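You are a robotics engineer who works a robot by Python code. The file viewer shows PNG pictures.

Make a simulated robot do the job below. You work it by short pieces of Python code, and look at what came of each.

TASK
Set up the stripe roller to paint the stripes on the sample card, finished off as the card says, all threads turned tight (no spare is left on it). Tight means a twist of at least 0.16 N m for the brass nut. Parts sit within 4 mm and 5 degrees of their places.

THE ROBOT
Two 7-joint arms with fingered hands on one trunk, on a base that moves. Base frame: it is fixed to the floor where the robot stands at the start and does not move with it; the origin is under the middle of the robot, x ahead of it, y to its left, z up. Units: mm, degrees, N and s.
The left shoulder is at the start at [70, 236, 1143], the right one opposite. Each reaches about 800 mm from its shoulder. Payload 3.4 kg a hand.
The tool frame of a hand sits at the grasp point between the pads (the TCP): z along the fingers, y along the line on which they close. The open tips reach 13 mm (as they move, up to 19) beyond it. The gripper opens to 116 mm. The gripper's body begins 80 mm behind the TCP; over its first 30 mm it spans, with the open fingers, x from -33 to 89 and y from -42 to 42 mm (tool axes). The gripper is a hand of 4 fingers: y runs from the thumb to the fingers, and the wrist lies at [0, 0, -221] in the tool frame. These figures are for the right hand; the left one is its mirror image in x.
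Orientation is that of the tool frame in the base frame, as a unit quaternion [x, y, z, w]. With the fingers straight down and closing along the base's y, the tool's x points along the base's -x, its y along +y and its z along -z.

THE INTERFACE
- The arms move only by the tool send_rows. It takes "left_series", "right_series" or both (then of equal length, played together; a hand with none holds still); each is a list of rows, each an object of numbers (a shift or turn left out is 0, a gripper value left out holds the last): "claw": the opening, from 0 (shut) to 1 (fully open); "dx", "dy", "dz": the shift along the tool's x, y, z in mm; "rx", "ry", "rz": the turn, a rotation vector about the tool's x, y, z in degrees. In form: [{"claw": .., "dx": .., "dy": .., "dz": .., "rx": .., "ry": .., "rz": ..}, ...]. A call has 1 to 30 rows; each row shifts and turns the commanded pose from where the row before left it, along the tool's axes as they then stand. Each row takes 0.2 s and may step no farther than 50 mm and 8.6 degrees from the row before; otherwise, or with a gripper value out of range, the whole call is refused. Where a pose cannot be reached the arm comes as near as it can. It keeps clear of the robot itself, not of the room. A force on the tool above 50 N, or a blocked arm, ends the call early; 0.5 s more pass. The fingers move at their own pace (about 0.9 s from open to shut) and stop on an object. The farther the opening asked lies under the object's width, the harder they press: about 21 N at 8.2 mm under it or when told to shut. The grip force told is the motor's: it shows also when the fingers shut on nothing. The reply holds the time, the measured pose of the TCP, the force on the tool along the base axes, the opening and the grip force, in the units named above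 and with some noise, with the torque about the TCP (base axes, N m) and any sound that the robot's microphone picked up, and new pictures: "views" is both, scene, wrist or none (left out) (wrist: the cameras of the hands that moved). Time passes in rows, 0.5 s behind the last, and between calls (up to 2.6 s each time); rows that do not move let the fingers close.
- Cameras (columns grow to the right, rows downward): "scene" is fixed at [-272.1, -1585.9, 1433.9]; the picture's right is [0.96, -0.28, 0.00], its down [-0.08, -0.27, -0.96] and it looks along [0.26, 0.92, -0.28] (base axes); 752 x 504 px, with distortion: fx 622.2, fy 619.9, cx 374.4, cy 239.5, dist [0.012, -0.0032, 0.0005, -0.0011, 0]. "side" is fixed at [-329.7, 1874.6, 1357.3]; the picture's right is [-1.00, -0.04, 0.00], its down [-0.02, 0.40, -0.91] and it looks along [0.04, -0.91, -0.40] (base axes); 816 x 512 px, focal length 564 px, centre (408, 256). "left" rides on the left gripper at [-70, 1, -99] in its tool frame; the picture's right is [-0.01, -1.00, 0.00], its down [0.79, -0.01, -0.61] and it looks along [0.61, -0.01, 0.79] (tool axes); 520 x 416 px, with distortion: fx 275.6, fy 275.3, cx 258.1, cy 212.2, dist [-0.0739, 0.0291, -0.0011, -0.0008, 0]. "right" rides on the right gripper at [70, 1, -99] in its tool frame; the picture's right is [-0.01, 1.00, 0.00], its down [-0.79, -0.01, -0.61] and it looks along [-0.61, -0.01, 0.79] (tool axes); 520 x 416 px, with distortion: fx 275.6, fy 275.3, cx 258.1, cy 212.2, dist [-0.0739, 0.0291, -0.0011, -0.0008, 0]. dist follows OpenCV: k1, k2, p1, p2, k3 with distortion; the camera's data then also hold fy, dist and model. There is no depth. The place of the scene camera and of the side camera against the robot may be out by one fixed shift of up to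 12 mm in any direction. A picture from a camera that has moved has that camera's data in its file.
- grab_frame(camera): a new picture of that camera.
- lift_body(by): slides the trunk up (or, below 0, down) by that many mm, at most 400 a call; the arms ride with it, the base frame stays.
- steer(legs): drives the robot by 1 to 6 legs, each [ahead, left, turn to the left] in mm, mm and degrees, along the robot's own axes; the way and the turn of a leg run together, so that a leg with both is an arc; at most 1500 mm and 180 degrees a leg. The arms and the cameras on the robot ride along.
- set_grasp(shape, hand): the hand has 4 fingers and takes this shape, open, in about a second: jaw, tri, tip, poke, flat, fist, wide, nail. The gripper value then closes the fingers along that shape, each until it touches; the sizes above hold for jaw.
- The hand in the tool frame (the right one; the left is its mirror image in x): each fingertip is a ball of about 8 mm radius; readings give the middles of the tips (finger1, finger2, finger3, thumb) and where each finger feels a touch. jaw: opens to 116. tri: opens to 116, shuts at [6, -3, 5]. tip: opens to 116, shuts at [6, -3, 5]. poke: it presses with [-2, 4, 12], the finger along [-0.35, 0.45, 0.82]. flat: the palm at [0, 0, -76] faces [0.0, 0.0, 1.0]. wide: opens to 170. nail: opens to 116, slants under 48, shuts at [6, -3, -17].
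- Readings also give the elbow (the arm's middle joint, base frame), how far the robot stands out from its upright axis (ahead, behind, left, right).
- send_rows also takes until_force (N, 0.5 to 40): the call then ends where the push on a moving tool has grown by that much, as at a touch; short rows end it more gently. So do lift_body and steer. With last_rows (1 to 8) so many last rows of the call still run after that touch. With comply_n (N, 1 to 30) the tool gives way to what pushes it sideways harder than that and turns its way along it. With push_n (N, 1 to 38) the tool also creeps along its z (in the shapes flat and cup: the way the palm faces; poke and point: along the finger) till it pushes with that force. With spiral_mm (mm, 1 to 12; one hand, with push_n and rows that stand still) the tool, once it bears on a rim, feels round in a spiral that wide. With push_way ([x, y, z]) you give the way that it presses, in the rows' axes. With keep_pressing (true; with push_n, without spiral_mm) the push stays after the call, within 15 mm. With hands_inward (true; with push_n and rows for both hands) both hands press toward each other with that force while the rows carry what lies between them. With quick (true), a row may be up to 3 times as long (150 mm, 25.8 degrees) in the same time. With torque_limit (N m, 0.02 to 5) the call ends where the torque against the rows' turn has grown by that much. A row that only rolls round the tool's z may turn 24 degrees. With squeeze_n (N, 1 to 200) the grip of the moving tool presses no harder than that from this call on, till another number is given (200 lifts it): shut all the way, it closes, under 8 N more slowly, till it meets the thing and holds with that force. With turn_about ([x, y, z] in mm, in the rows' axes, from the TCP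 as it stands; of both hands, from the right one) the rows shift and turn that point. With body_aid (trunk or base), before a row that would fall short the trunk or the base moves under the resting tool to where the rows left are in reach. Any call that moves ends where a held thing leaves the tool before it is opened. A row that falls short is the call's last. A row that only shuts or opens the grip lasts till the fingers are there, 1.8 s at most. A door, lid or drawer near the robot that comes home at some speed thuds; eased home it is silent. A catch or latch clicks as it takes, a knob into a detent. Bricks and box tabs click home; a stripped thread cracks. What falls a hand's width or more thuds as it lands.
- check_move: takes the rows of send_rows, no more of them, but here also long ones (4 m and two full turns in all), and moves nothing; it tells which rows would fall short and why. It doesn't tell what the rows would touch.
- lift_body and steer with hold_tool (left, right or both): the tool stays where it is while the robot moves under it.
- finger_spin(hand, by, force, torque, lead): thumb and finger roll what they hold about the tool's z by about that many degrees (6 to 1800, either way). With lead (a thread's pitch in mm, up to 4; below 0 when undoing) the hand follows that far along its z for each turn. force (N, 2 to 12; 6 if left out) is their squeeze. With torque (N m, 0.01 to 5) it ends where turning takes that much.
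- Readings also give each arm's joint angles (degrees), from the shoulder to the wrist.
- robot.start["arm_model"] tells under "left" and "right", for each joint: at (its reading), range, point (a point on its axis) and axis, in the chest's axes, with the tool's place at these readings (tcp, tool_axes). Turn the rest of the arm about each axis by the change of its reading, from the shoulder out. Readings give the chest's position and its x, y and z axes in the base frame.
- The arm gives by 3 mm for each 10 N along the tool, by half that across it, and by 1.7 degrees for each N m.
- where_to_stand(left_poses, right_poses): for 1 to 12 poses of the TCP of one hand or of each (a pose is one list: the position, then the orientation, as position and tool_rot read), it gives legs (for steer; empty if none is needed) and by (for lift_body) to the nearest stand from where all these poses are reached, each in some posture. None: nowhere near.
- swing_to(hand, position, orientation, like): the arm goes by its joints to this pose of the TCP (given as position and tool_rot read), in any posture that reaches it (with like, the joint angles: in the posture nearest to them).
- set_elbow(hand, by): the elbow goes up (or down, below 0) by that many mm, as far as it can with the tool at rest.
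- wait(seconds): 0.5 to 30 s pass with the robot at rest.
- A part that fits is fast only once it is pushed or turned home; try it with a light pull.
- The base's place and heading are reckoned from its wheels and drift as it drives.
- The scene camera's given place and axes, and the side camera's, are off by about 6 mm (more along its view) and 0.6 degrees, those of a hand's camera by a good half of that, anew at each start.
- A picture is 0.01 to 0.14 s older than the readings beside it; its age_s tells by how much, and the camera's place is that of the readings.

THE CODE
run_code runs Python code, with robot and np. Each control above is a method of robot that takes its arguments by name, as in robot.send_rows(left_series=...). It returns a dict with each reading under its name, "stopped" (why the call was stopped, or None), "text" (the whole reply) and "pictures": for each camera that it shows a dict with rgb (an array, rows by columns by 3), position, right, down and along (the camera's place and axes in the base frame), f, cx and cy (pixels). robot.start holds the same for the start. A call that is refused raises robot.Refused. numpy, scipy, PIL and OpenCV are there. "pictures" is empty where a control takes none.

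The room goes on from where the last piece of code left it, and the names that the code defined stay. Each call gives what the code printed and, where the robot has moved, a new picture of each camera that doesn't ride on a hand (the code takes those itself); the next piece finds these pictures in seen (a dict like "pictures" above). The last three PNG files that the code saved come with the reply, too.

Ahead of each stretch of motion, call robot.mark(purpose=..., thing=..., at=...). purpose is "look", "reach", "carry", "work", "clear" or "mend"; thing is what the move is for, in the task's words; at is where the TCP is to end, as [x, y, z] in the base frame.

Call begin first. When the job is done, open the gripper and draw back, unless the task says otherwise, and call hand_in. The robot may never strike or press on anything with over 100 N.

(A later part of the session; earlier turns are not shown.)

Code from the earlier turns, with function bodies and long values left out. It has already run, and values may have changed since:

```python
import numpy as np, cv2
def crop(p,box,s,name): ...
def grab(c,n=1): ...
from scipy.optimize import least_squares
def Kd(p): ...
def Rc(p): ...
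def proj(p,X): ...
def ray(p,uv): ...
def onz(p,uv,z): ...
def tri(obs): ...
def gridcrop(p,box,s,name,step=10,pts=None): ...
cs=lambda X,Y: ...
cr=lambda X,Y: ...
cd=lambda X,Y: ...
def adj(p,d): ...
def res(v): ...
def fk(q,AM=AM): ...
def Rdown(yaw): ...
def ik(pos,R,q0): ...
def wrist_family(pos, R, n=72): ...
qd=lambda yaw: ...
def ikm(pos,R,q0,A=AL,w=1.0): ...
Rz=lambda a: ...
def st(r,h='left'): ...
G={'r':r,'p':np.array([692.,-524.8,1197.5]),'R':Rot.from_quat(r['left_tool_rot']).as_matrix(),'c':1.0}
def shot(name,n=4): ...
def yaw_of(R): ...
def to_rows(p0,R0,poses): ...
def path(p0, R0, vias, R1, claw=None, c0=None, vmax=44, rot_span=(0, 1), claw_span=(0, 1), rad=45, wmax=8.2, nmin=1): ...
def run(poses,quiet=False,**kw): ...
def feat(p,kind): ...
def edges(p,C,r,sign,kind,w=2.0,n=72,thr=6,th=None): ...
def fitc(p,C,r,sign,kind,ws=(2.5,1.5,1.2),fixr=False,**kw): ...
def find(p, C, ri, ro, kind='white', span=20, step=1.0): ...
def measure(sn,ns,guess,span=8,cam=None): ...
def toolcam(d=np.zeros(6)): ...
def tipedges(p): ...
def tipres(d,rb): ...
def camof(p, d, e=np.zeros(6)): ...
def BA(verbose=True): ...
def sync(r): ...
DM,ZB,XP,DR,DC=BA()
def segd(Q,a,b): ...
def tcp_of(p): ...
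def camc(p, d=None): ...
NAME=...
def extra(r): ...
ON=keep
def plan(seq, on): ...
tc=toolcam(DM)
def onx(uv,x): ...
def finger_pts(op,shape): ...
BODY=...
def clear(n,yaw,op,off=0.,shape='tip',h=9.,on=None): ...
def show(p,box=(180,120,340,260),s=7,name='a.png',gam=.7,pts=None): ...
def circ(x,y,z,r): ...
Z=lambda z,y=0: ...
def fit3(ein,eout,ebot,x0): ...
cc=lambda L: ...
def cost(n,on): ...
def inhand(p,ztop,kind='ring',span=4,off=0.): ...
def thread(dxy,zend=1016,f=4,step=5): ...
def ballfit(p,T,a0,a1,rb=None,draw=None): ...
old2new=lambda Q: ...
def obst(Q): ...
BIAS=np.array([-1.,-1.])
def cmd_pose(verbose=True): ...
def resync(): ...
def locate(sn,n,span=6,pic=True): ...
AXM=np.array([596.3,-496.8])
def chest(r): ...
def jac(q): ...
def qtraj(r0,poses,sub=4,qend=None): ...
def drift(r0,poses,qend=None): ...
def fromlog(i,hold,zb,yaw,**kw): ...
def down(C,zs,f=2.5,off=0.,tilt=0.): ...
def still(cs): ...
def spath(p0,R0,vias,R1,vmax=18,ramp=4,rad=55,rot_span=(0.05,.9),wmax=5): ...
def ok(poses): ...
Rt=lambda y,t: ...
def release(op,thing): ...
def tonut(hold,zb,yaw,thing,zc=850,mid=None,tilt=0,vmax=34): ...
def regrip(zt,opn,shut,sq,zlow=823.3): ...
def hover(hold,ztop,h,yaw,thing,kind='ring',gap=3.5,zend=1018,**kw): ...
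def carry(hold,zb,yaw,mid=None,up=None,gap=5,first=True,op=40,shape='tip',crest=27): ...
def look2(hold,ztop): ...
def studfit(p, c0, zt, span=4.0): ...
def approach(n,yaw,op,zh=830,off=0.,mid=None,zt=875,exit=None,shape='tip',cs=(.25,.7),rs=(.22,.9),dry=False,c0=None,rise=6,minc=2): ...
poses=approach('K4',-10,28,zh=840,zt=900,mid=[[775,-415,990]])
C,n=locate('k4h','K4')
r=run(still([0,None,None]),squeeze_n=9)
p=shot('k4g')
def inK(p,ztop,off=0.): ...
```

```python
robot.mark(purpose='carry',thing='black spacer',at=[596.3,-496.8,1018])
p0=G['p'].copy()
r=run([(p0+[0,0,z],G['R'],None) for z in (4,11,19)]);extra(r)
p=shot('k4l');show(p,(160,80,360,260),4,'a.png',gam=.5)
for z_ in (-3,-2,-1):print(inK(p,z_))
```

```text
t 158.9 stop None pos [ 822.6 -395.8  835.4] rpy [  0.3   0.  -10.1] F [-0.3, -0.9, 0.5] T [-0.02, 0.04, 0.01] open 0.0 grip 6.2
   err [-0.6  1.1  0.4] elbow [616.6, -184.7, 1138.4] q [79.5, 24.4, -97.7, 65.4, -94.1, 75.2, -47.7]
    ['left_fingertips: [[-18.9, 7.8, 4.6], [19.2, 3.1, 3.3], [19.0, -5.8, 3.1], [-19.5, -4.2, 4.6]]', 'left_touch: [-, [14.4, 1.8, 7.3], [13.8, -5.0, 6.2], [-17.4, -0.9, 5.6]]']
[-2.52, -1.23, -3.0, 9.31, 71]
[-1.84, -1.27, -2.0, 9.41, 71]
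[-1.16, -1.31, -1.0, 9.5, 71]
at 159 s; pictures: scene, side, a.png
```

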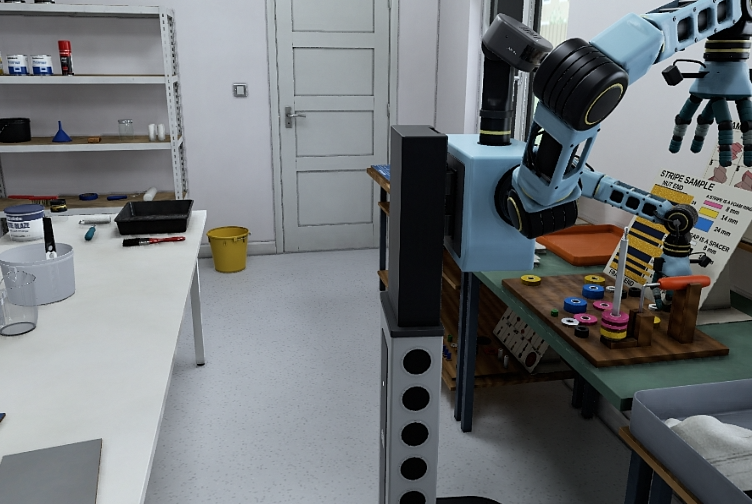

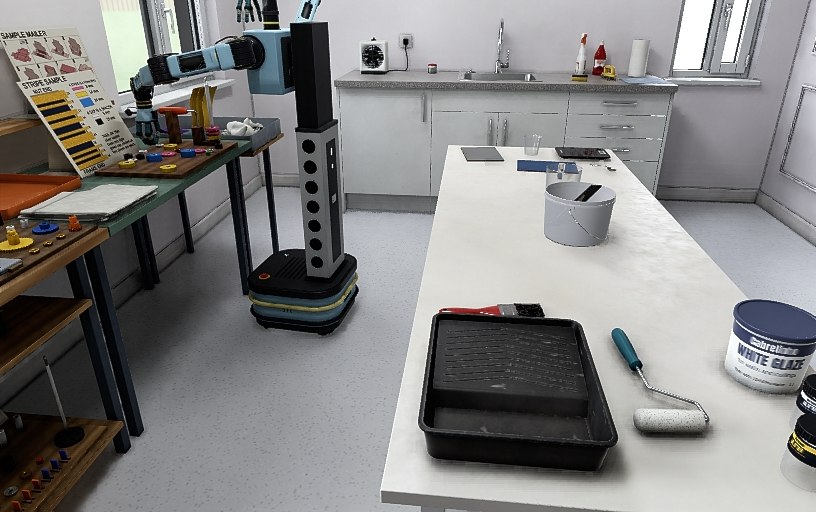

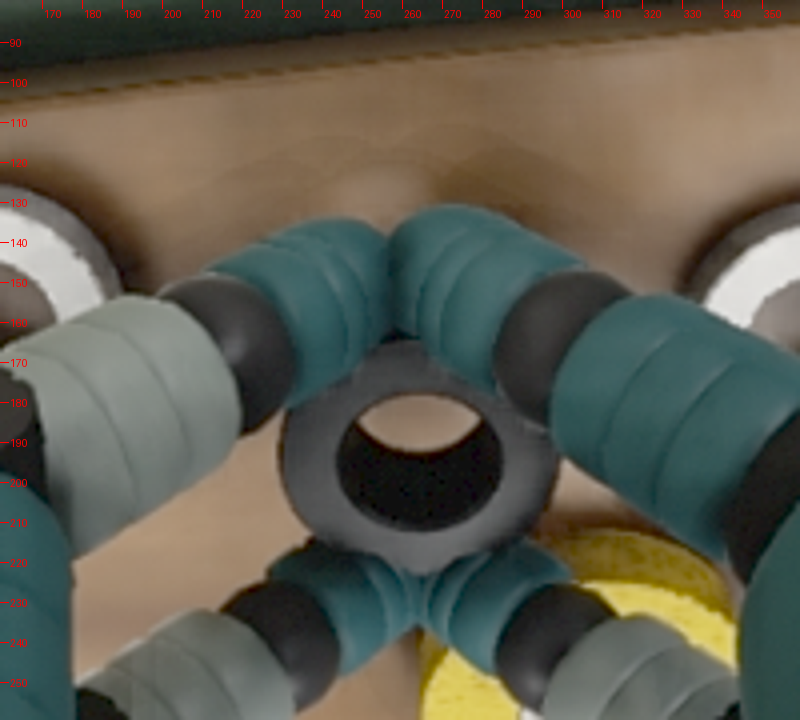

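```python
for zt_ in (-4,-2):
    x0={-4:-3.2,-2:-1.84}[zt_]
    e=onz(tc,np.array([[264,192.2],[255,190],[273,190.2],[249.5,185],[279,184]]),zt_+17.5)
    s=least_squares(lambda v:np.linalg.norm(e[:,:2]-v[:2],axis=1)-8.5,[0,0]);print(zt_,x0,s.x,s.fun.round(2))
show(p,(220,150,310,230),9,'a.png',gam=.5,pts=np.vstack([circ(-1.84,-1.27,-2,9.3),circ(-1.84,-1.27,15.5,8.5),circ(-1.84,-1.27,-2,15.3)]))
poses,T=carry((-1.8,-1.3),16,10,first=False,op=2,up=900,mid=[[785,-405,990]],gap=3.5)
print([q.round().tolist() for q,_,_ in poses])
```

```text
-4 -3.2 [-1.76610895 -1.40832772] [ 0.06  0.    0.15 -0.16 -0.24]
-2 -1.84 [-0.3949048  -1.48080631] [ 0.02 -0.01  0.14 -0.11 -0.19]
(19, 'axle') 12 [[657.0, -466.0, 1121.0], [618.0, -485.0, 1119.0], [596.0, -495.0, 1107.0], [594.0, -496.0, 1097.0]]
[[823.0, -397.0, 852.0], [820.0, -398.0, 891.0], [809.0, -400.0, 933.0], [791.0, -404.0, 972.0], [770.0, -412.0, 1009.0], [746.0, -423.0, 1043.0], [722.0, -435.0, 1077.0], [693.0, -449.0, 1106.0], [657.0, -466.0, 1121.0], [618.0, -485.0, 1119.0], [596.0, -495.0, 1107.0], [594.0, -496.0, 1097.0]]
at 159 s; pictures: scene, side, a.png
```

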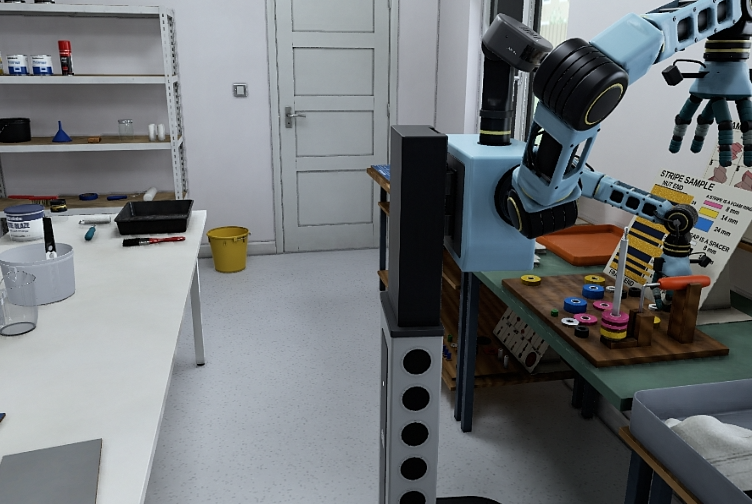

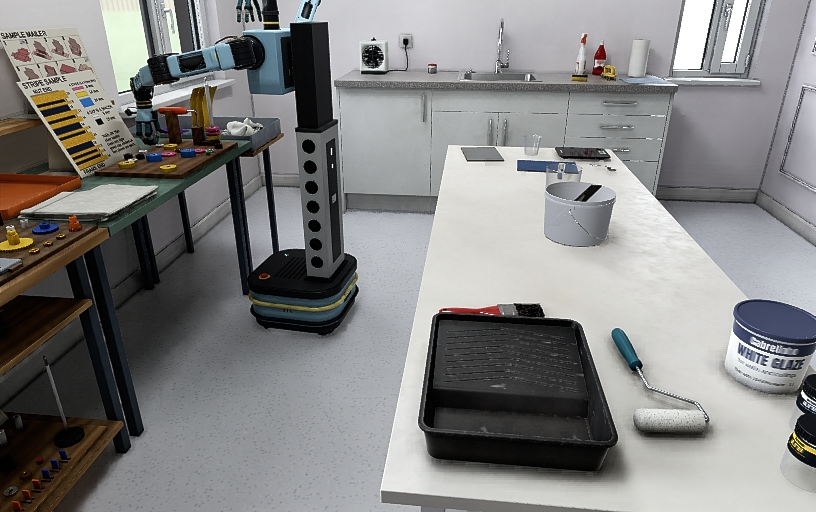

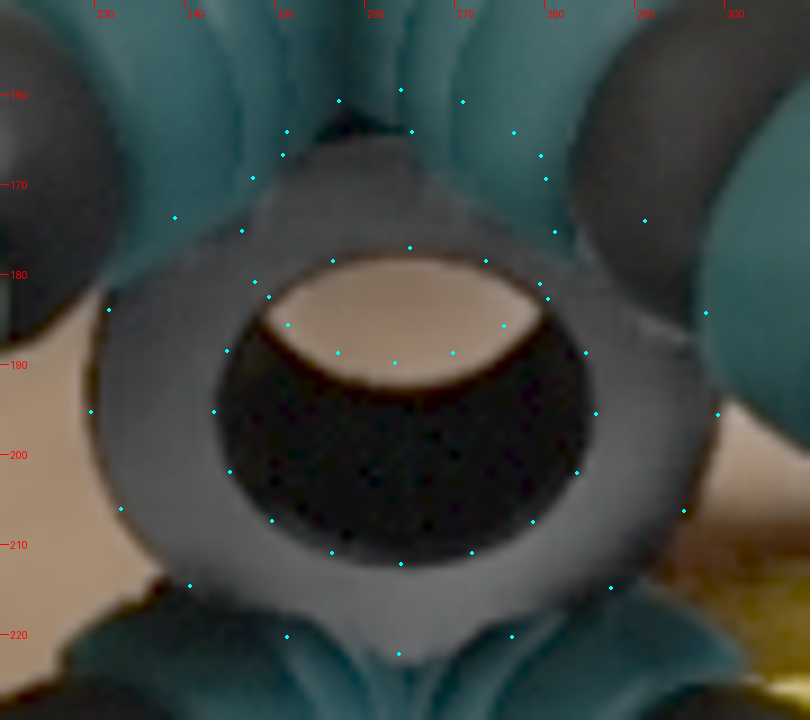

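```python
r=run(poses);extra(r);ON.discard('K4')
assert not r['stopped']
p=shot('hov');ax=G['R'].T@(np.array([*AXM,1077.5])-G['p']);print(ax)
sh=[np.r_[ax[:2],G['p'][2]-z] for z in (1077.5,1047.5,1000,950,900)]
show(p,(200,60,330,230),5,'b.png',gam=.6,pts=np.vstack([circ(*sh[0],3.3)]+[circ(*s_,7.9) for s_ in sh[1:]]))
print(inK(p,-2))
```

```text
t 162.6 stop None pos [ 593.9 -495.2 1095.6] rpy [ 0.   0.1 10.1] F [-0.6, -0.3, 0.1] T [0.02, 0.03, -0.01] open 0.0 grip 6.5
   err [-0.4  0.6 -1.4] elbow [610.4, -192.7, 1273.3] q [107.5, 22.0, -83.4, 108.6, -70.4, 96.8, 19.0]
    ['left_fingertips: [[-19.2, 6.3, 3.8], [19.2, 0.9, 1.5], [19.0, -5.8, 3.1], [-20.7, -2.1, 2.3]]', 'left_touch: [[-16.5, 3.9, 5.4], [13.8, -0.8, 6.3], [14.2, -5.1, 5.1], [-16.8, -3.1, 5.8]]']
[-1.8 -1.3 19.5]
[-1.84, -3.03, -2.0, 9.18, 55]
at 163 s; pictures: scene, side, b.png
```

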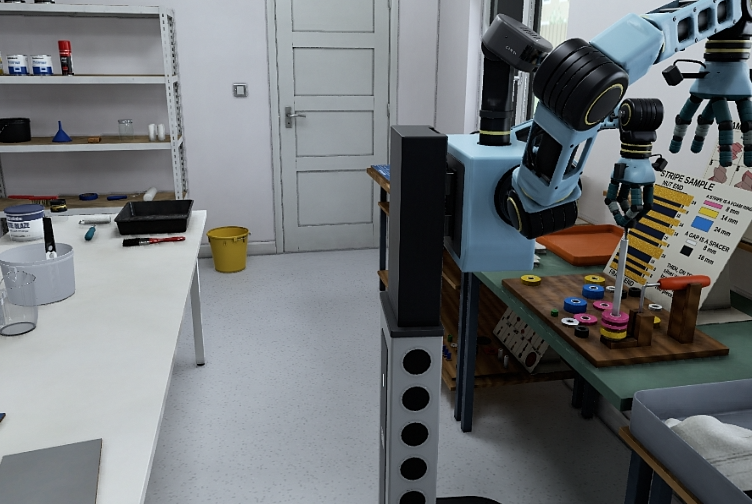

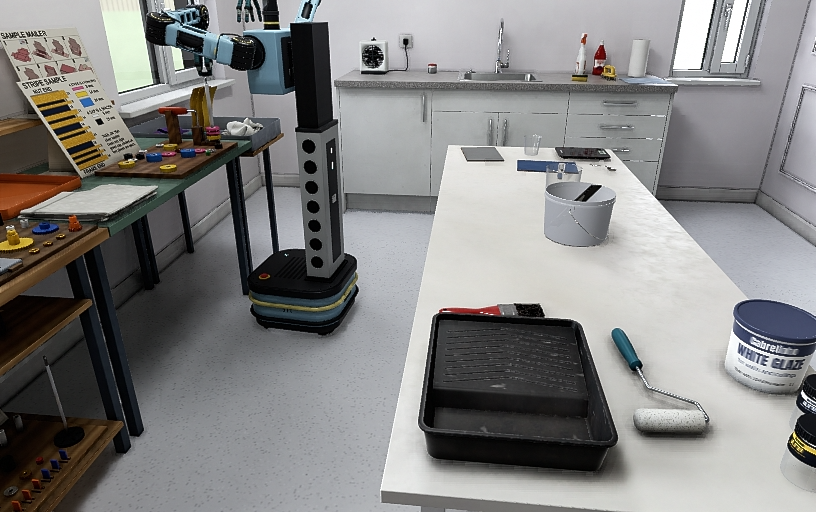

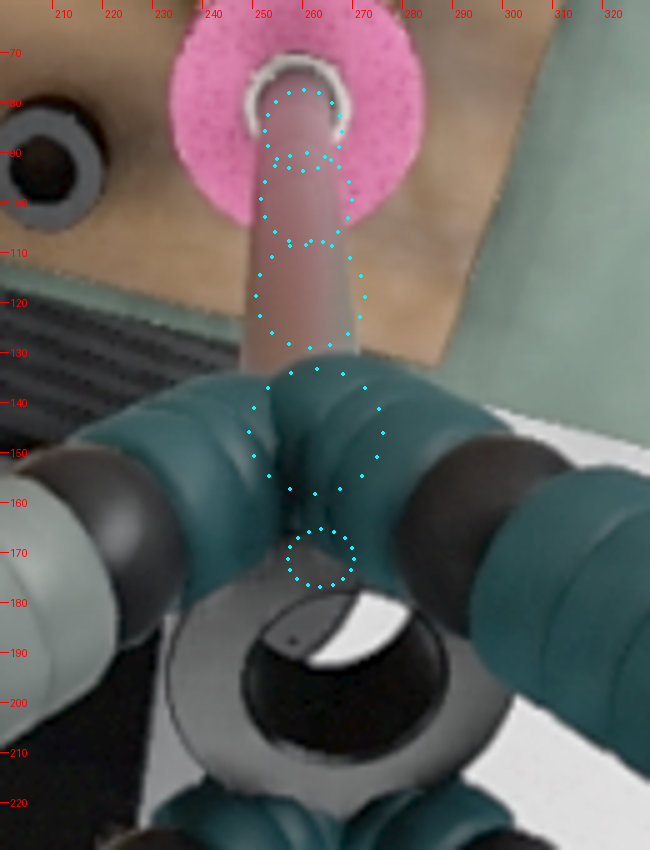

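```python
T=(G['p']+G['R']@[0,3.3,0])[:2]
r=run([(np.array([*T,z]),G['R'],None) for z in (1096,1092,1087,1082,1077,1072,1070)],until_force=3);extra(r)
if r['stopped']:resync()
h=inK(shot('x'),-2);print(h)
p,zt=look2(h[:2],-2);s=studfit(p,h[:2],zt);print(s)
```

```text
t 164.4 stop None pos [ 594.4 -491.3 1068.5] rpy [-0.1  0.1 10.1] F [-0.8, 0.0, -0.1] T [-0.01, -0.01, -0.02] open 0.0 grip 6.5
   err [ 0.7  1.3 -1.5] elbow [614.4, -187.4, 1263.8] q [106.7, 23.3, -86.5, 111.3, -72.1, 93.6, 19.3]
    ['left_fingertips: [[-19.7, 6.7, 4.1], [19.2, 0.9, 1.5], [19.0, -5.8, 3.1], [-20.7, -2.1, 2.3]]', 'left_touch: [[-16.1, 4.1, 3.4], [13.8, -0.6, 6.7], [14.6, -5.3, 5.3], [-16.9, -3.0, 6.3]]']
[-1.68, -3.01, -2.0, 9.13, 62]
pred [[268.9 203.1]] zt -7.5
(array([-1.38, -3.31, -7.5 ]), 239, np.float64(8.6))
at 164 s; pictures: scene, side, a.png
```

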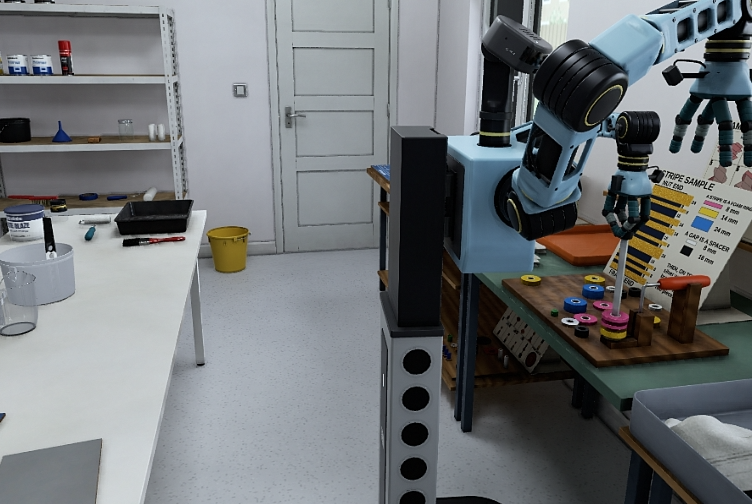

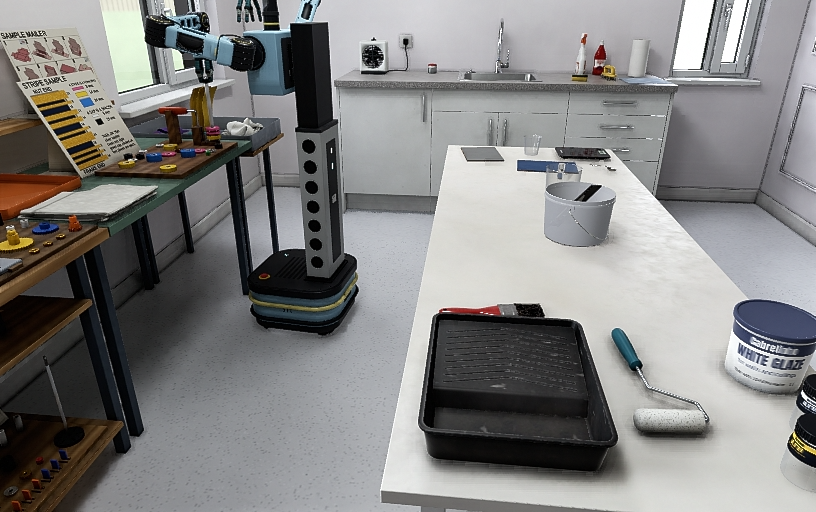

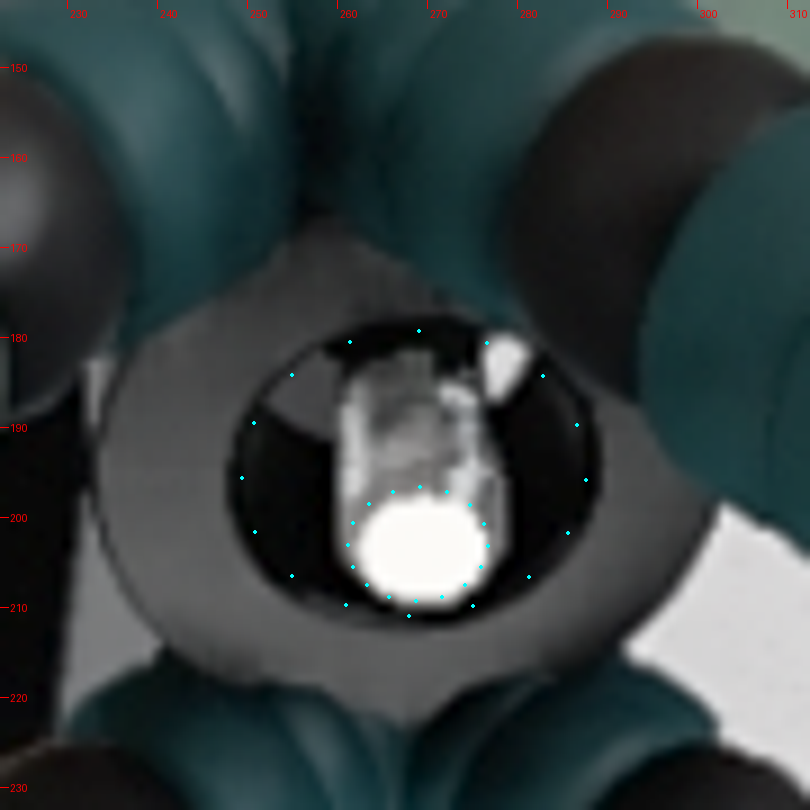

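```python
r=thread((.2,-.2),zend=1020,f=4)
if r['stopped']:resync()
p=shot('h4');show(p,(160,60,360,300),3,'a.png')
for y in range(-40,100,10):print(y,'B1',clear('B1',y,57,h=15),'B2',clear('B2',y,57,h=15))
```

```text
t 167.1 stop None pos [ 593.5 -491.9 1019.5] rpy [ 0.   0.1 10.1] F [0.6, -0.7, 0.3] T [-0.01, -0.02, 0.0] open 0.0 grip 6.5
   err [-0.1  0.9 -0.5] elbow [618.9, -188.6, 1239.7] q [102.1, 23.5, -91.1, 114.0, -78.5, 88.8, 20.6]
    ['left_fingertips: [[-18.4, 5.8, 4.1], [19.2, 0.9, 1.5], [19.0, -5.8, 3.1], [-21.2, -2.3, 4.1]]', 'left_touch: [[-16.2, 3.3, 4.3], [13.6, -0.4, 7.5], [14.4, -5.1, 6.0], -]']
-40 B1 ((-1.9, 'P1'), (105.1, 'stack')) B2 ((6.6, 'P3'), (117.1, 'card'))
-30 B1 ((-1.5, 'P1'), (103.5, 'stack')) B2 ((8.1, 'P3'), (120.5, 'card'))
-20 B1 ((0.7, 'P1'), (104.3, 'stack')) B2 ((11.6, 'P3'), (120.3, 'card'))
-10 B1 ((2.9, 'P1'), (107.6, 'stack')) B2 ((12.5, 'P3'), (118.1, 'card'))
0 B1 ((-0.6, 'P1'), (104.6, 'stack')) B2 ((8.6, 'P3'), (118.0, 'card'))
10 B1 ((-1.8, 'P1'), (103.4, 'stack')) B2 ((6.8, 'P3'), (119.9, 'card'))
20 B1 ((-1.8, 'P1'), (104.7, 'stack')) B2 ((7.1, 'P3'), (121.1, 'card'))
30 B1 ((-0.7, 'P1'), (108.4, 'stack')) B2 ((7.0, 'K2'), (117.5, 'card'))
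40 B1 ((2.7, 'P1'), (111.4, 'post1')) B2 ((5.1, 'K2'), (115.0, 'card'))
50 B1 ((7.4, 'P3'), (115.5, 'post1')) B2 ((6.1, 'K2'), (113.5, 'card'))
60 B1 ((6.8, 'P3'), (120.8, 'stack')) B2 ((9.7, 'K2'), (113.1, 'card'))
70 B1 ((8.5, 'P3'), (120.8, 'stack')) B2 ((13.3, 'K2'), (113.9, 'card'))
80 B1 ((12.1, 'P3'), (120.8, 'stack')) B2 ((8.3, 'K2'), (115.8, 'card'))
90 B1 ((12.1, 'P3'), (120.8, 'stack')) B2 ((5.5, 'K2'), (116.1, 'card'))
at 167 s; pictures: scene, side, a.png
```

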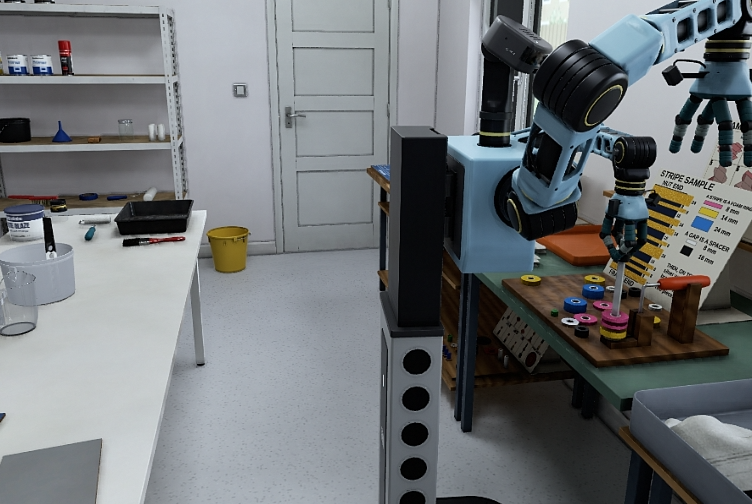

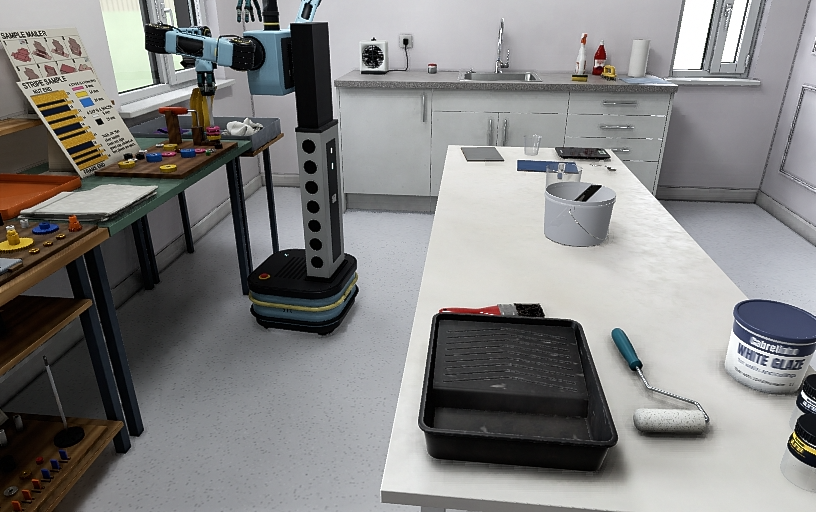

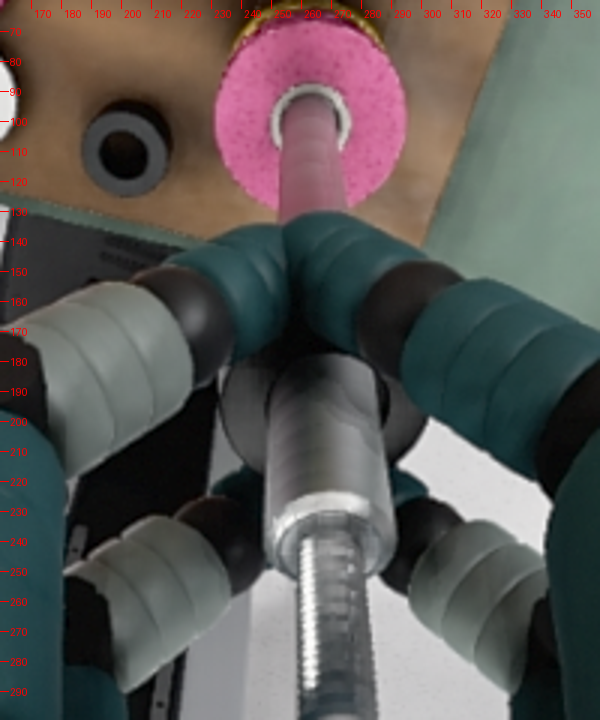

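```python
poses=approach('B1',50,57,zh=846,zt=890,dry=True,c0=46,cs=(0,.4))
r=release(46,'black spacer')
assert not any(r.get('left_touch') or [])
poses=approach('B1',50,57,zh=846,zt=890,cs=(0,.4))
r=run(poses);extra(r)
C,n=locate('b1h','B1')
```

```text
[(10, 'axle'), (21, 'axle'), (39, 'axle'), (39, 'handle'), (54, 'wire'), (73, 'handle'), (100, 'handle'), (121, 'post1'), (119, 'post1'), (117, 'post1')] 10
[[610.0, -490.0, 1021.0], [647.0, -483.0, 1023.0], [677.0, -460.0, 1013.0], [671.0, -426.0, 988.0], [660.0, -393.0, 963.0], [650.0, -361.0, 939.0], [640.0, -328.0, 914.0], [632.0, -302.0, 882.0], [630.0, -296.0, 856.0], [630.0, -296.0, 846.0]]
    ['left_fingertips: [[-19.1, 30.5, 5.4], [19.2, 31.0, 4.8], [19.2, -32.3, 5.3], [-19.1, -32.0, 5.1]]', 'heard: thud']
(5, 'axle') 10
t 171.7 stop None pos [ 630.3 -294.7  846.3] rpy [-0.1  0.  50.2] F [-0.3, 0.4, -1.0] T [-0.04, 0.0, 0.02] open 56.8 grip 0.0
   err [0.1 1.  0.3] elbow [534.5, -21.4, 1167.5] q [84.0, 63.6, -108.5, 127.0, -107.1, 72.7, 36.5]
    ['left_fingertips: [[-18.8, 36.1, 5.0], [19.2, 35.2, 5.1], [20.0, -35.8, 4.9], [-19.1, -36.7, 5.3]]']
B1 seen [ 630.7 -295.9  824.4] 8.38 71 11.42 72 shift [-0.5 -1.1] in tool [-0.2 -0.5 21.6]
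at 172 s; pictures: scene, side, b.png, a.png
```

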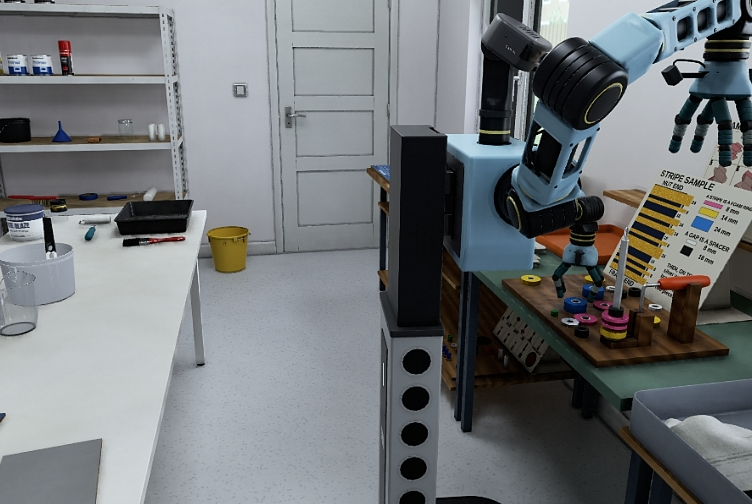

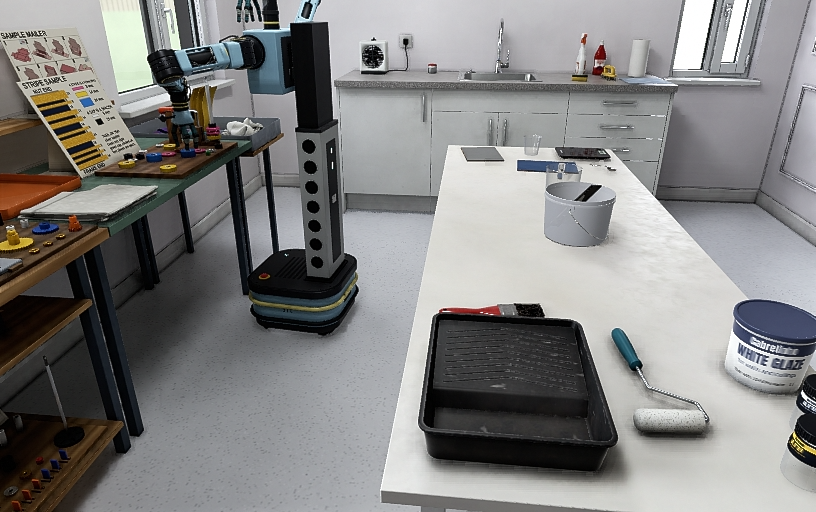

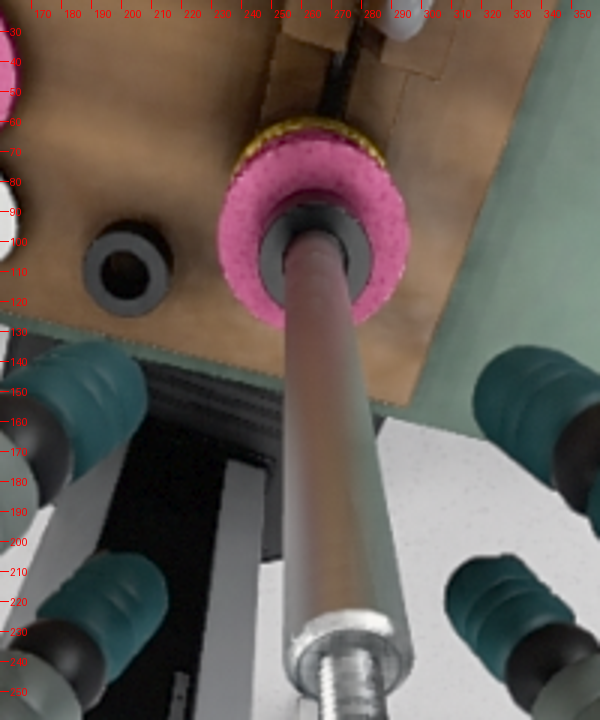

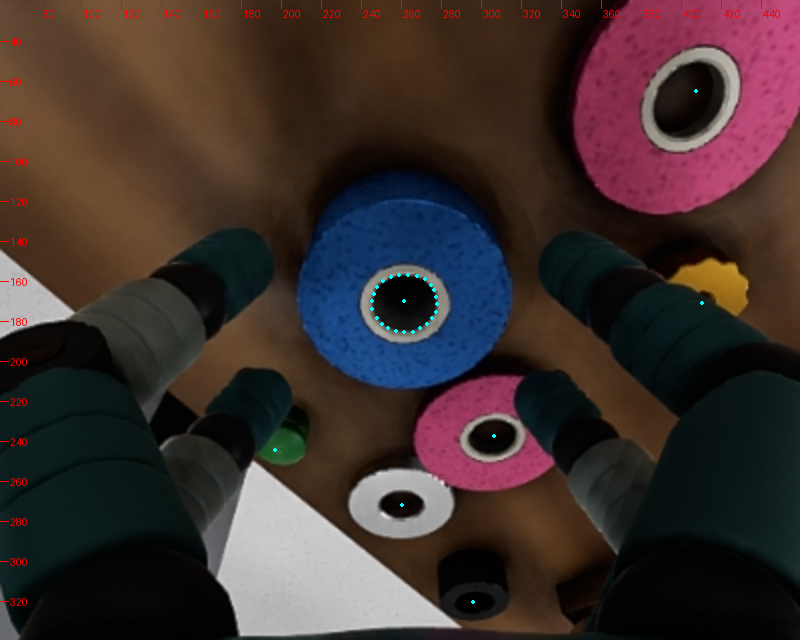

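```python
r=down(C,(840,835,830,825,822,821),f=2.5)
assert not r['stopped']
r=run(still([28,None,None]),squeeze_n=9);extra(r)
p=shot('b1g');show(p,(160,80,360,260),4,'a.png')
for z_ in (-4,-3,-2):print(inhand(p,z_,'ring'))
ON.discard('B1')
for n in ('W3','W4','W5'):
  for off in (-19,19):
    print(n,off,[(y,*clear(n,y,38,off=off)[0],clear(n,y,38,off=off)[1][0]) for y in range(-60,121,10) if clear(n,y,38,off=off)[0][0]>1])
```

```text
t 173.4 stop None pos [ 631.2 -295.5  821.1] rpy [-0.1  0.  50.2] F [-0.2, -0.5, 0.4] T [0.02, -0.05, 0.01] open 56.8 grip 0.1
   err [0.7 0.2 0.1] elbow [543.7, -26.9, 1160.5] q [84.0, 61.4, -112.5, 124.5, -109.1, 69.1, 37.3]
t 174.7 stop None pos [ 631.1 -295.3  821.1] rpy [-0.1  0.  50.2] F [-0.1, 1.2, -0.5] T [0.02, -0.01, 0.01] open 40.0 grip 9.4
   err [0.6 0.4 0.1] elbow [543.7, -26.9, 1160.5] q [84.0, 61.5, -112.5, 124.5, -109.1, 69.0, 37.3]
    ['left_fingertips: [[-19.0, 27.2, 4.2], [19.1, 27.1, 4.0], [18.9, -28.9, 3.4], [-18.9, -26.0, 3.6]]', 'left_touch: [[-16.0, 23.2, 4.0], [15.7, 23.0, 4.4], [16.7, -23.0, 4.0], [-16.7, -21.7, 3.8]]']
[[-1.05, -0.19, -4.0, 11.25, 72]]
[[-0.34, -0.22, -3.0, 11.36, 72]]
[[0.36, -0.24, -2.0, 11.48, 72]]
W3 -19 []
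W3 19 [(20, 1.2, 'K2', 39.6)]
W4 -19 [(-60, 23.1, 'K3', 25.4), (-50, 22.1, 'K3', 29.2), (-40, 24.1, 'K3', 32.5), (-30, 26.7, 'K2', 36.1), (-20, 26.6, 'K2', 33.2), (-10, 26.1, 'Y4', 31.6), (0, 25.4, 'Y4', 31.5), (10, 26.1, 'Y4', 32.9), (20, 29.0, 'Y4', 35.8), (30, 33.6, 'Y4', 33.0), (40, 35.8, 'Y4', 29.7), (50, 34.6, 'Y4', 26.1), (60, 30.2, 'Y4', 21.8), (70, 26.7, 'Y4', 18.9), (80, 25.3, 'Y4', 17.3), (90, 25.7, 'Y4', 14.7), (100, 28.0, 'Y4', 10.1), (110, 32.1, 'Y4', 7.2), (120, 37.1, 'W5', 6.0)]
W4 19 [(-60, 37.1, 'W5', 6.0), (-50, 38.2, 'Y4', 5.2), (-40, 38.9, 'Y4', 4.5), (-30, 40.1, 'K3', 5.1), (-20, 36.6, 'K3', 0.1), (-10, 34.9, 'K3', -2.6), (0, 35.1, 'K3', -2.8), (10, 32.5, 'K3', -0.4), (20, 26.7, 'K3', 4.5), (30, 23.4, 'K3', 4.5), (40, 22.1, 'K3', 5.0), (50, 23.6, 'K3', 6.0), (60, 26.6, 'K3', 6.9), (70, 26.5, 'K2', 9.6), (80, 28.9, 'K2', 13.9), (90, 32.5, 'K2', 17.2), (100, 30.2, 'K3', 18.6), (110, 25.6, 'K3', 21.3), (120, 23.1, 'K3', 25.4)]
W5 -19 [(40, 2.1, 'Y4', -14.0), (50, 5.2, 'Y4', -22.1), (60, 4.3, 'Y4', -24.1), (70, 4.9, 'Y4', -18.0), (80, 7.0, 'Y4', -16.9), (90, 10.2, 'Y4', -24.2), (100, 14.4, 'Y4', -27.9), (110, 19.1, 'Y4', -36.0), (120, 24.1, 'Y4', -29.4)]
W5 19 [(-60, 24.1, 'Y4', -29.4), (-50, 29.0, 'Y4', -18.1), (-40, 32.4, 'Y4', -22.4), (-30, 33.9, 'Y4', -23.8), (-20, 32.7, 'Y4', -19.2), (-10, 29.9, 'Y4', -11.5), (0, 25.0, 'Y4', -2.6), (10, 20.0, 'Y4', 5.3), (20, 15.2, 'Y4', 11.0), (30, 10.9, 'Y4', 14.5), (40, 7.5, 'Y4', 14.7), (50, 5.2, 'Y4', 13.7), (60, 4.3, 'Y4', 13.5), (70, 4.9, 'Y4', 14.1), (80, 3.4, 'Y4', 15.5)]
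at 175 s; pictures: scene, side, a.png
```

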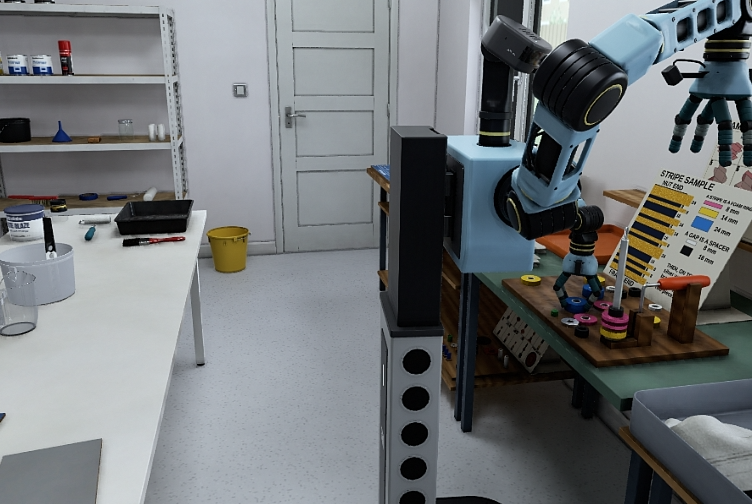

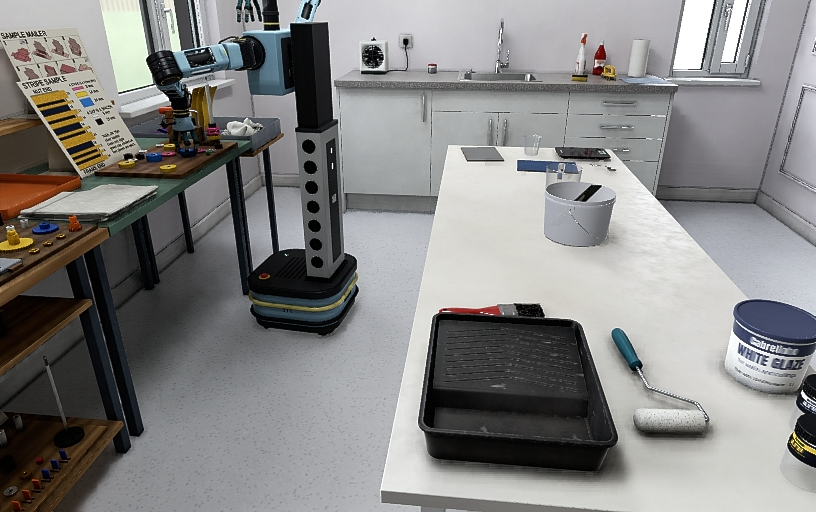

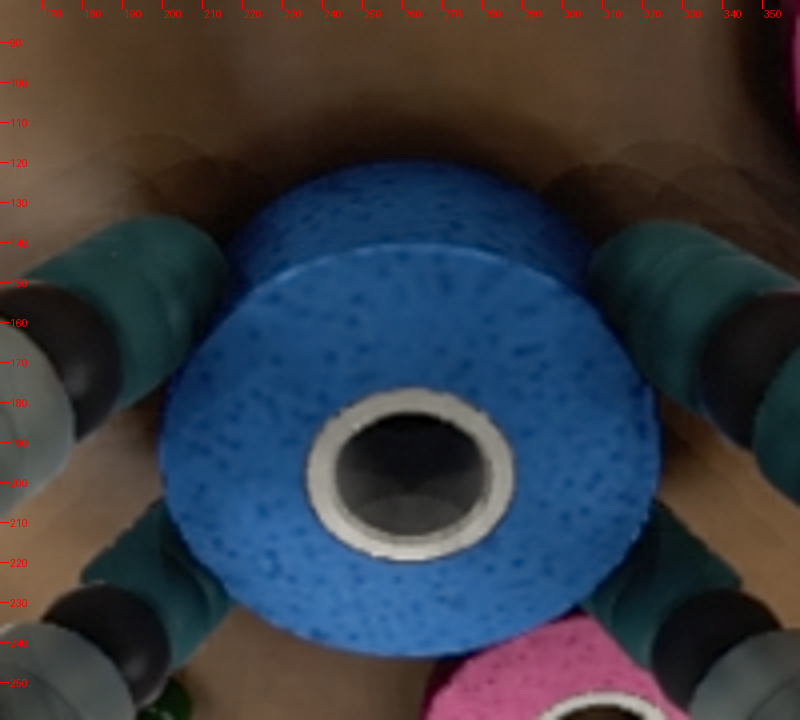

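```python
AXM=np.array([596.2,-495.6])
def toaxle(hold,ztop,h,yaw,thing,kind='ring',zend=1018,zlook=None,**kw):
    poses,T=carry(hold,ztop+h,yaw,gap=4,**kw)
    robot.mark(purpose='carry',thing=thing,at=[*map(float,T),zend])
    r=run(poses);extra(r)
    if r['stopped']:resync();return None
    p=shot('hov',2);show(p,(160,40,360,280),3,'b.png')
    hh=inK(p,ztop,hold[0]) if kind=='K' else inhand(p,ztop,kind,off=hold[0])[0];print('held',hh)
    dxy=np.array(hold)-hh[:2]
    assert np.linalg.norm(dxy)<3.5
    zl=zlook or max(1054+ztop+h,1077.5+ztop-8)
    r=thread(dxy,zend=zl,f=3)
    if r['stopped']:resync()
    p,zt=look2(hh[:2],ztop);s=studfit(p,hh[:2],zt)
    hh=inK(p,ztop,hold[0]) if kind=='K' else inhand(p,ztop,kind,off=hold[0])[0]
    d=s[0][:2]-hh[:2];print('held',hh,'stud',s,'correct',d.round(2));return d
d=toaxle((-.34,-.22),-3,24,20,'blue foam ring')
```

```text
(25, 'axle') 12 [[609.0, -422.0, 1124.0], [601.0, -467.0, 1125.0], [596.0, -493.0, 1113.0], [596.0, -496.0, 1102.0]]
t 178.3 stop None pos [ 595.6 -498.8 1100.5] rpy [ 0.   0.  20.5] F [0.6, 0.0, 0.1] T [-0.01, -0.02, -0.02] open 39.9 grip 9.3
   err [-0.2 -3.3 -2. ] elbow [608.8, -193.1, 1287.5] q [111.4, 21.7, -86.0, 107.5, -67.5, 95.0, 27.9]
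    ['left_fingertips: [[-19.0, 27.2, 4.2], [19.1, 27.1, 4.0], [18.9, -28.9, 3.4], [-18.9, -26.0, 3.6]]', 'left_touch: [[-15.8, 22.0, 4.2], [15.4, 21.4, 3.5], [15.7, -23.4, 4.2], [-16.1, -22.3, 3.8]]']
held [-0.48, -0.3, -3.0, 11.31, 72]
t 179.9 stop None pos [ 597.3 -495.6 1074. ] rpy [ 0.   0.  20.5] F [-0.3, 0.6, -0.1] T [-0.02, 0.01, -0.01] open 39.9 grip 9.4
   err [ 1.7 -0.1 -1. ] elbow [607.0, -191.2, 1277.9] q [109.7, 22.5, -89.0, 110.0, -70.1, 91.7, 28.3]
    ['left_fingertips: [[-19.0, 27.2, 4.2], [19.1, 27.1, 4.0], [18.9, -28.9, 3.4], [-18.4, -26.8, 3.8]]', 'left_touch: [[-15.5, 21.4, 4.2], [15.5, 21.8, 3.4], [16.0, -22.8, 3.4], [-16.3, -21.8, 3.6]]']
pred [[262.3 198.6]] zt -2.5
held [-0.53, -0.37, -3.0, 11.34, 72] stud (array([ 0.92, -0.9 , -2.5 ]), 249, np.float64(4.2)) correct [ 1.45 -0.53]
at 180 s; pictures: scene, side, b.png, a.png
```

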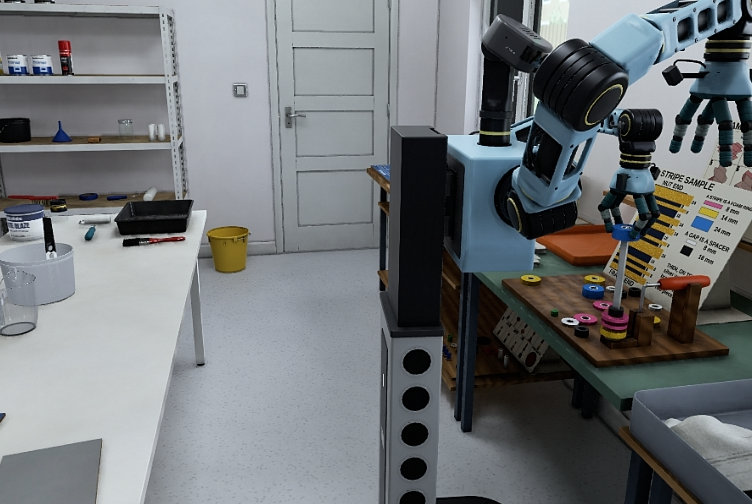

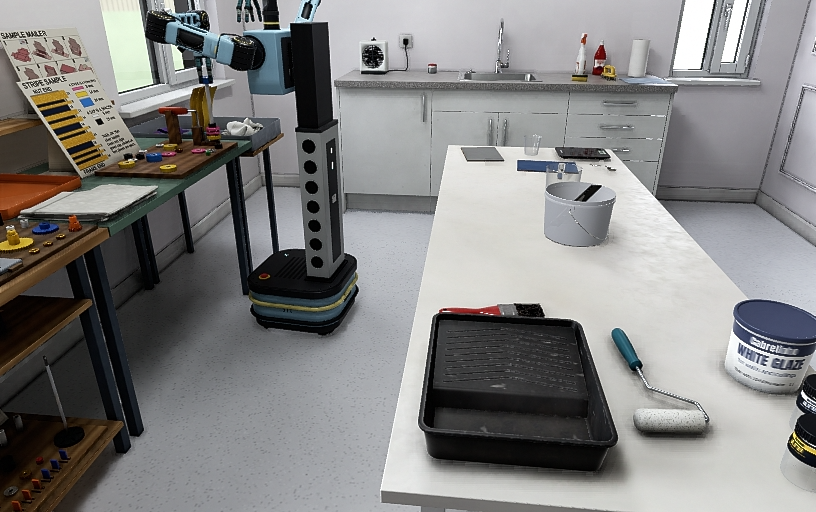

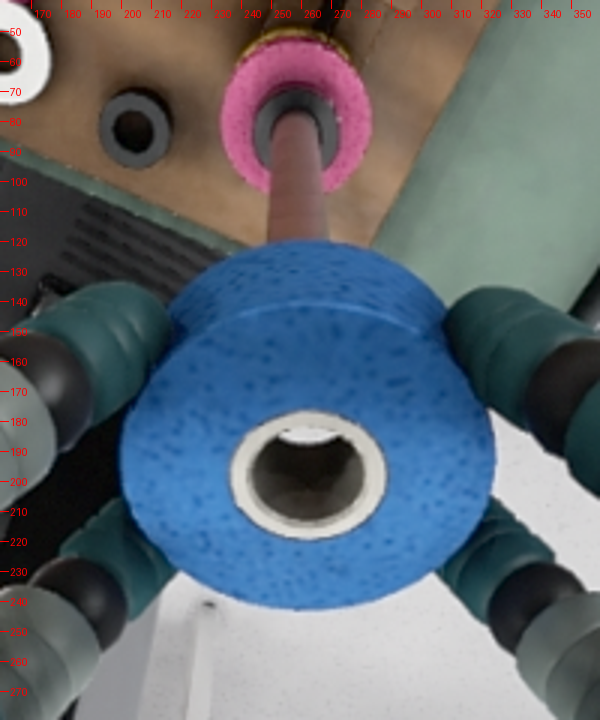

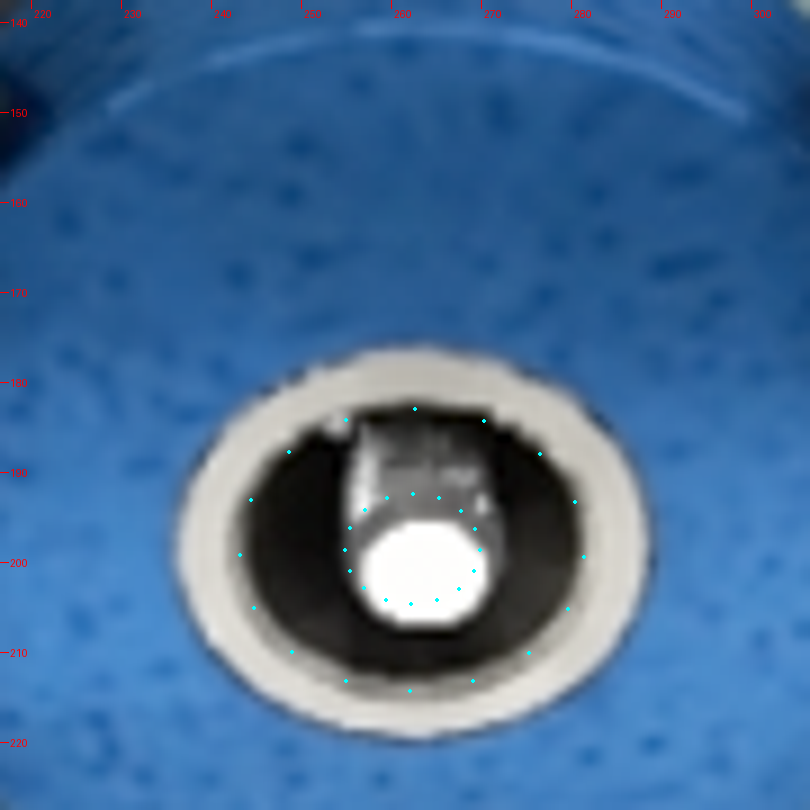

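```python
r=thread((1.0,-.5),zend=1020,f=4)
if r['stopped']:resync()
assert not r['stopped']
r=release(52,'blue foam ring')
assert not any(r.get('left_touch') or [])
poses=approach('W4',10,38,zh=830,zt=890,off=-19,mid=[[770,-385,975]])
r=run(poses);extra(r)
C,n=locate('w4h','W4')
```

```text
t 182.7 stop None pos [ 595.8 -496.  1020.5] rpy [-0.  -0.1 20.5] F [-0.1, -0.2, 0.5] T [0.0, -0.03, 0.02] open 39.9 grip 9.2
   err [0.9 0.3 0.5] elbow [613.9, -191.0, 1251.6] q [104.9, 22.8, -93.8, 113.2, -76.8, 86.4, 30.0]
    ['left_fingertips: [[-19.0, 27.2, 4.2], [19.1, 27.1, 4.0], [18.9, -28.9, 3.4], [-18.4, -26.8, 3.8]]', 'left_touch: [[-16.5, 21.8, 3.9], [16.0, 21.3, 3.5], [16.7, -23.5, 3.8], [-16.4, -21.6, 4.2]]']
    ['left_fingertips: [[-18.7, 34.4, 3.9], [19.7, 33.2, 3.8], [19.6, -33.6, 5.1], [-19.0, -34.2, 4.0]]', 'heard: thud']
(12, 'axle') 11
t 187.4 stop None pos [ 817.9 -345.1  831.7] rpy [ 0.1  0.2 10.3] F [0.0, 0.3, 0.4] T [-0.02, 0.0, 0.02] open 38.4 grip 0.0
   err [1.2 2.2 1.7] elbow [611.7, -144.0, 1152.3] q [82.6, 33.2, -103.7, 72.9, -90.8, 71.3, -29.2]
    ['left_fingertips: [[-19.2, 27.1, 4.4], [18.8, 27.2, 4.9], [19.0, -26.9, 4.0], [-19.1, -27.4, 4.9]]']
W4 seen [ 835.9 -344.3  806.4] 8.4 69 15.68 72 shift [-0.5 -1.3] in tool [-19.5  -0.3  23.6]
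at 187 s; pictures: scene, side, b.png, a.png
```

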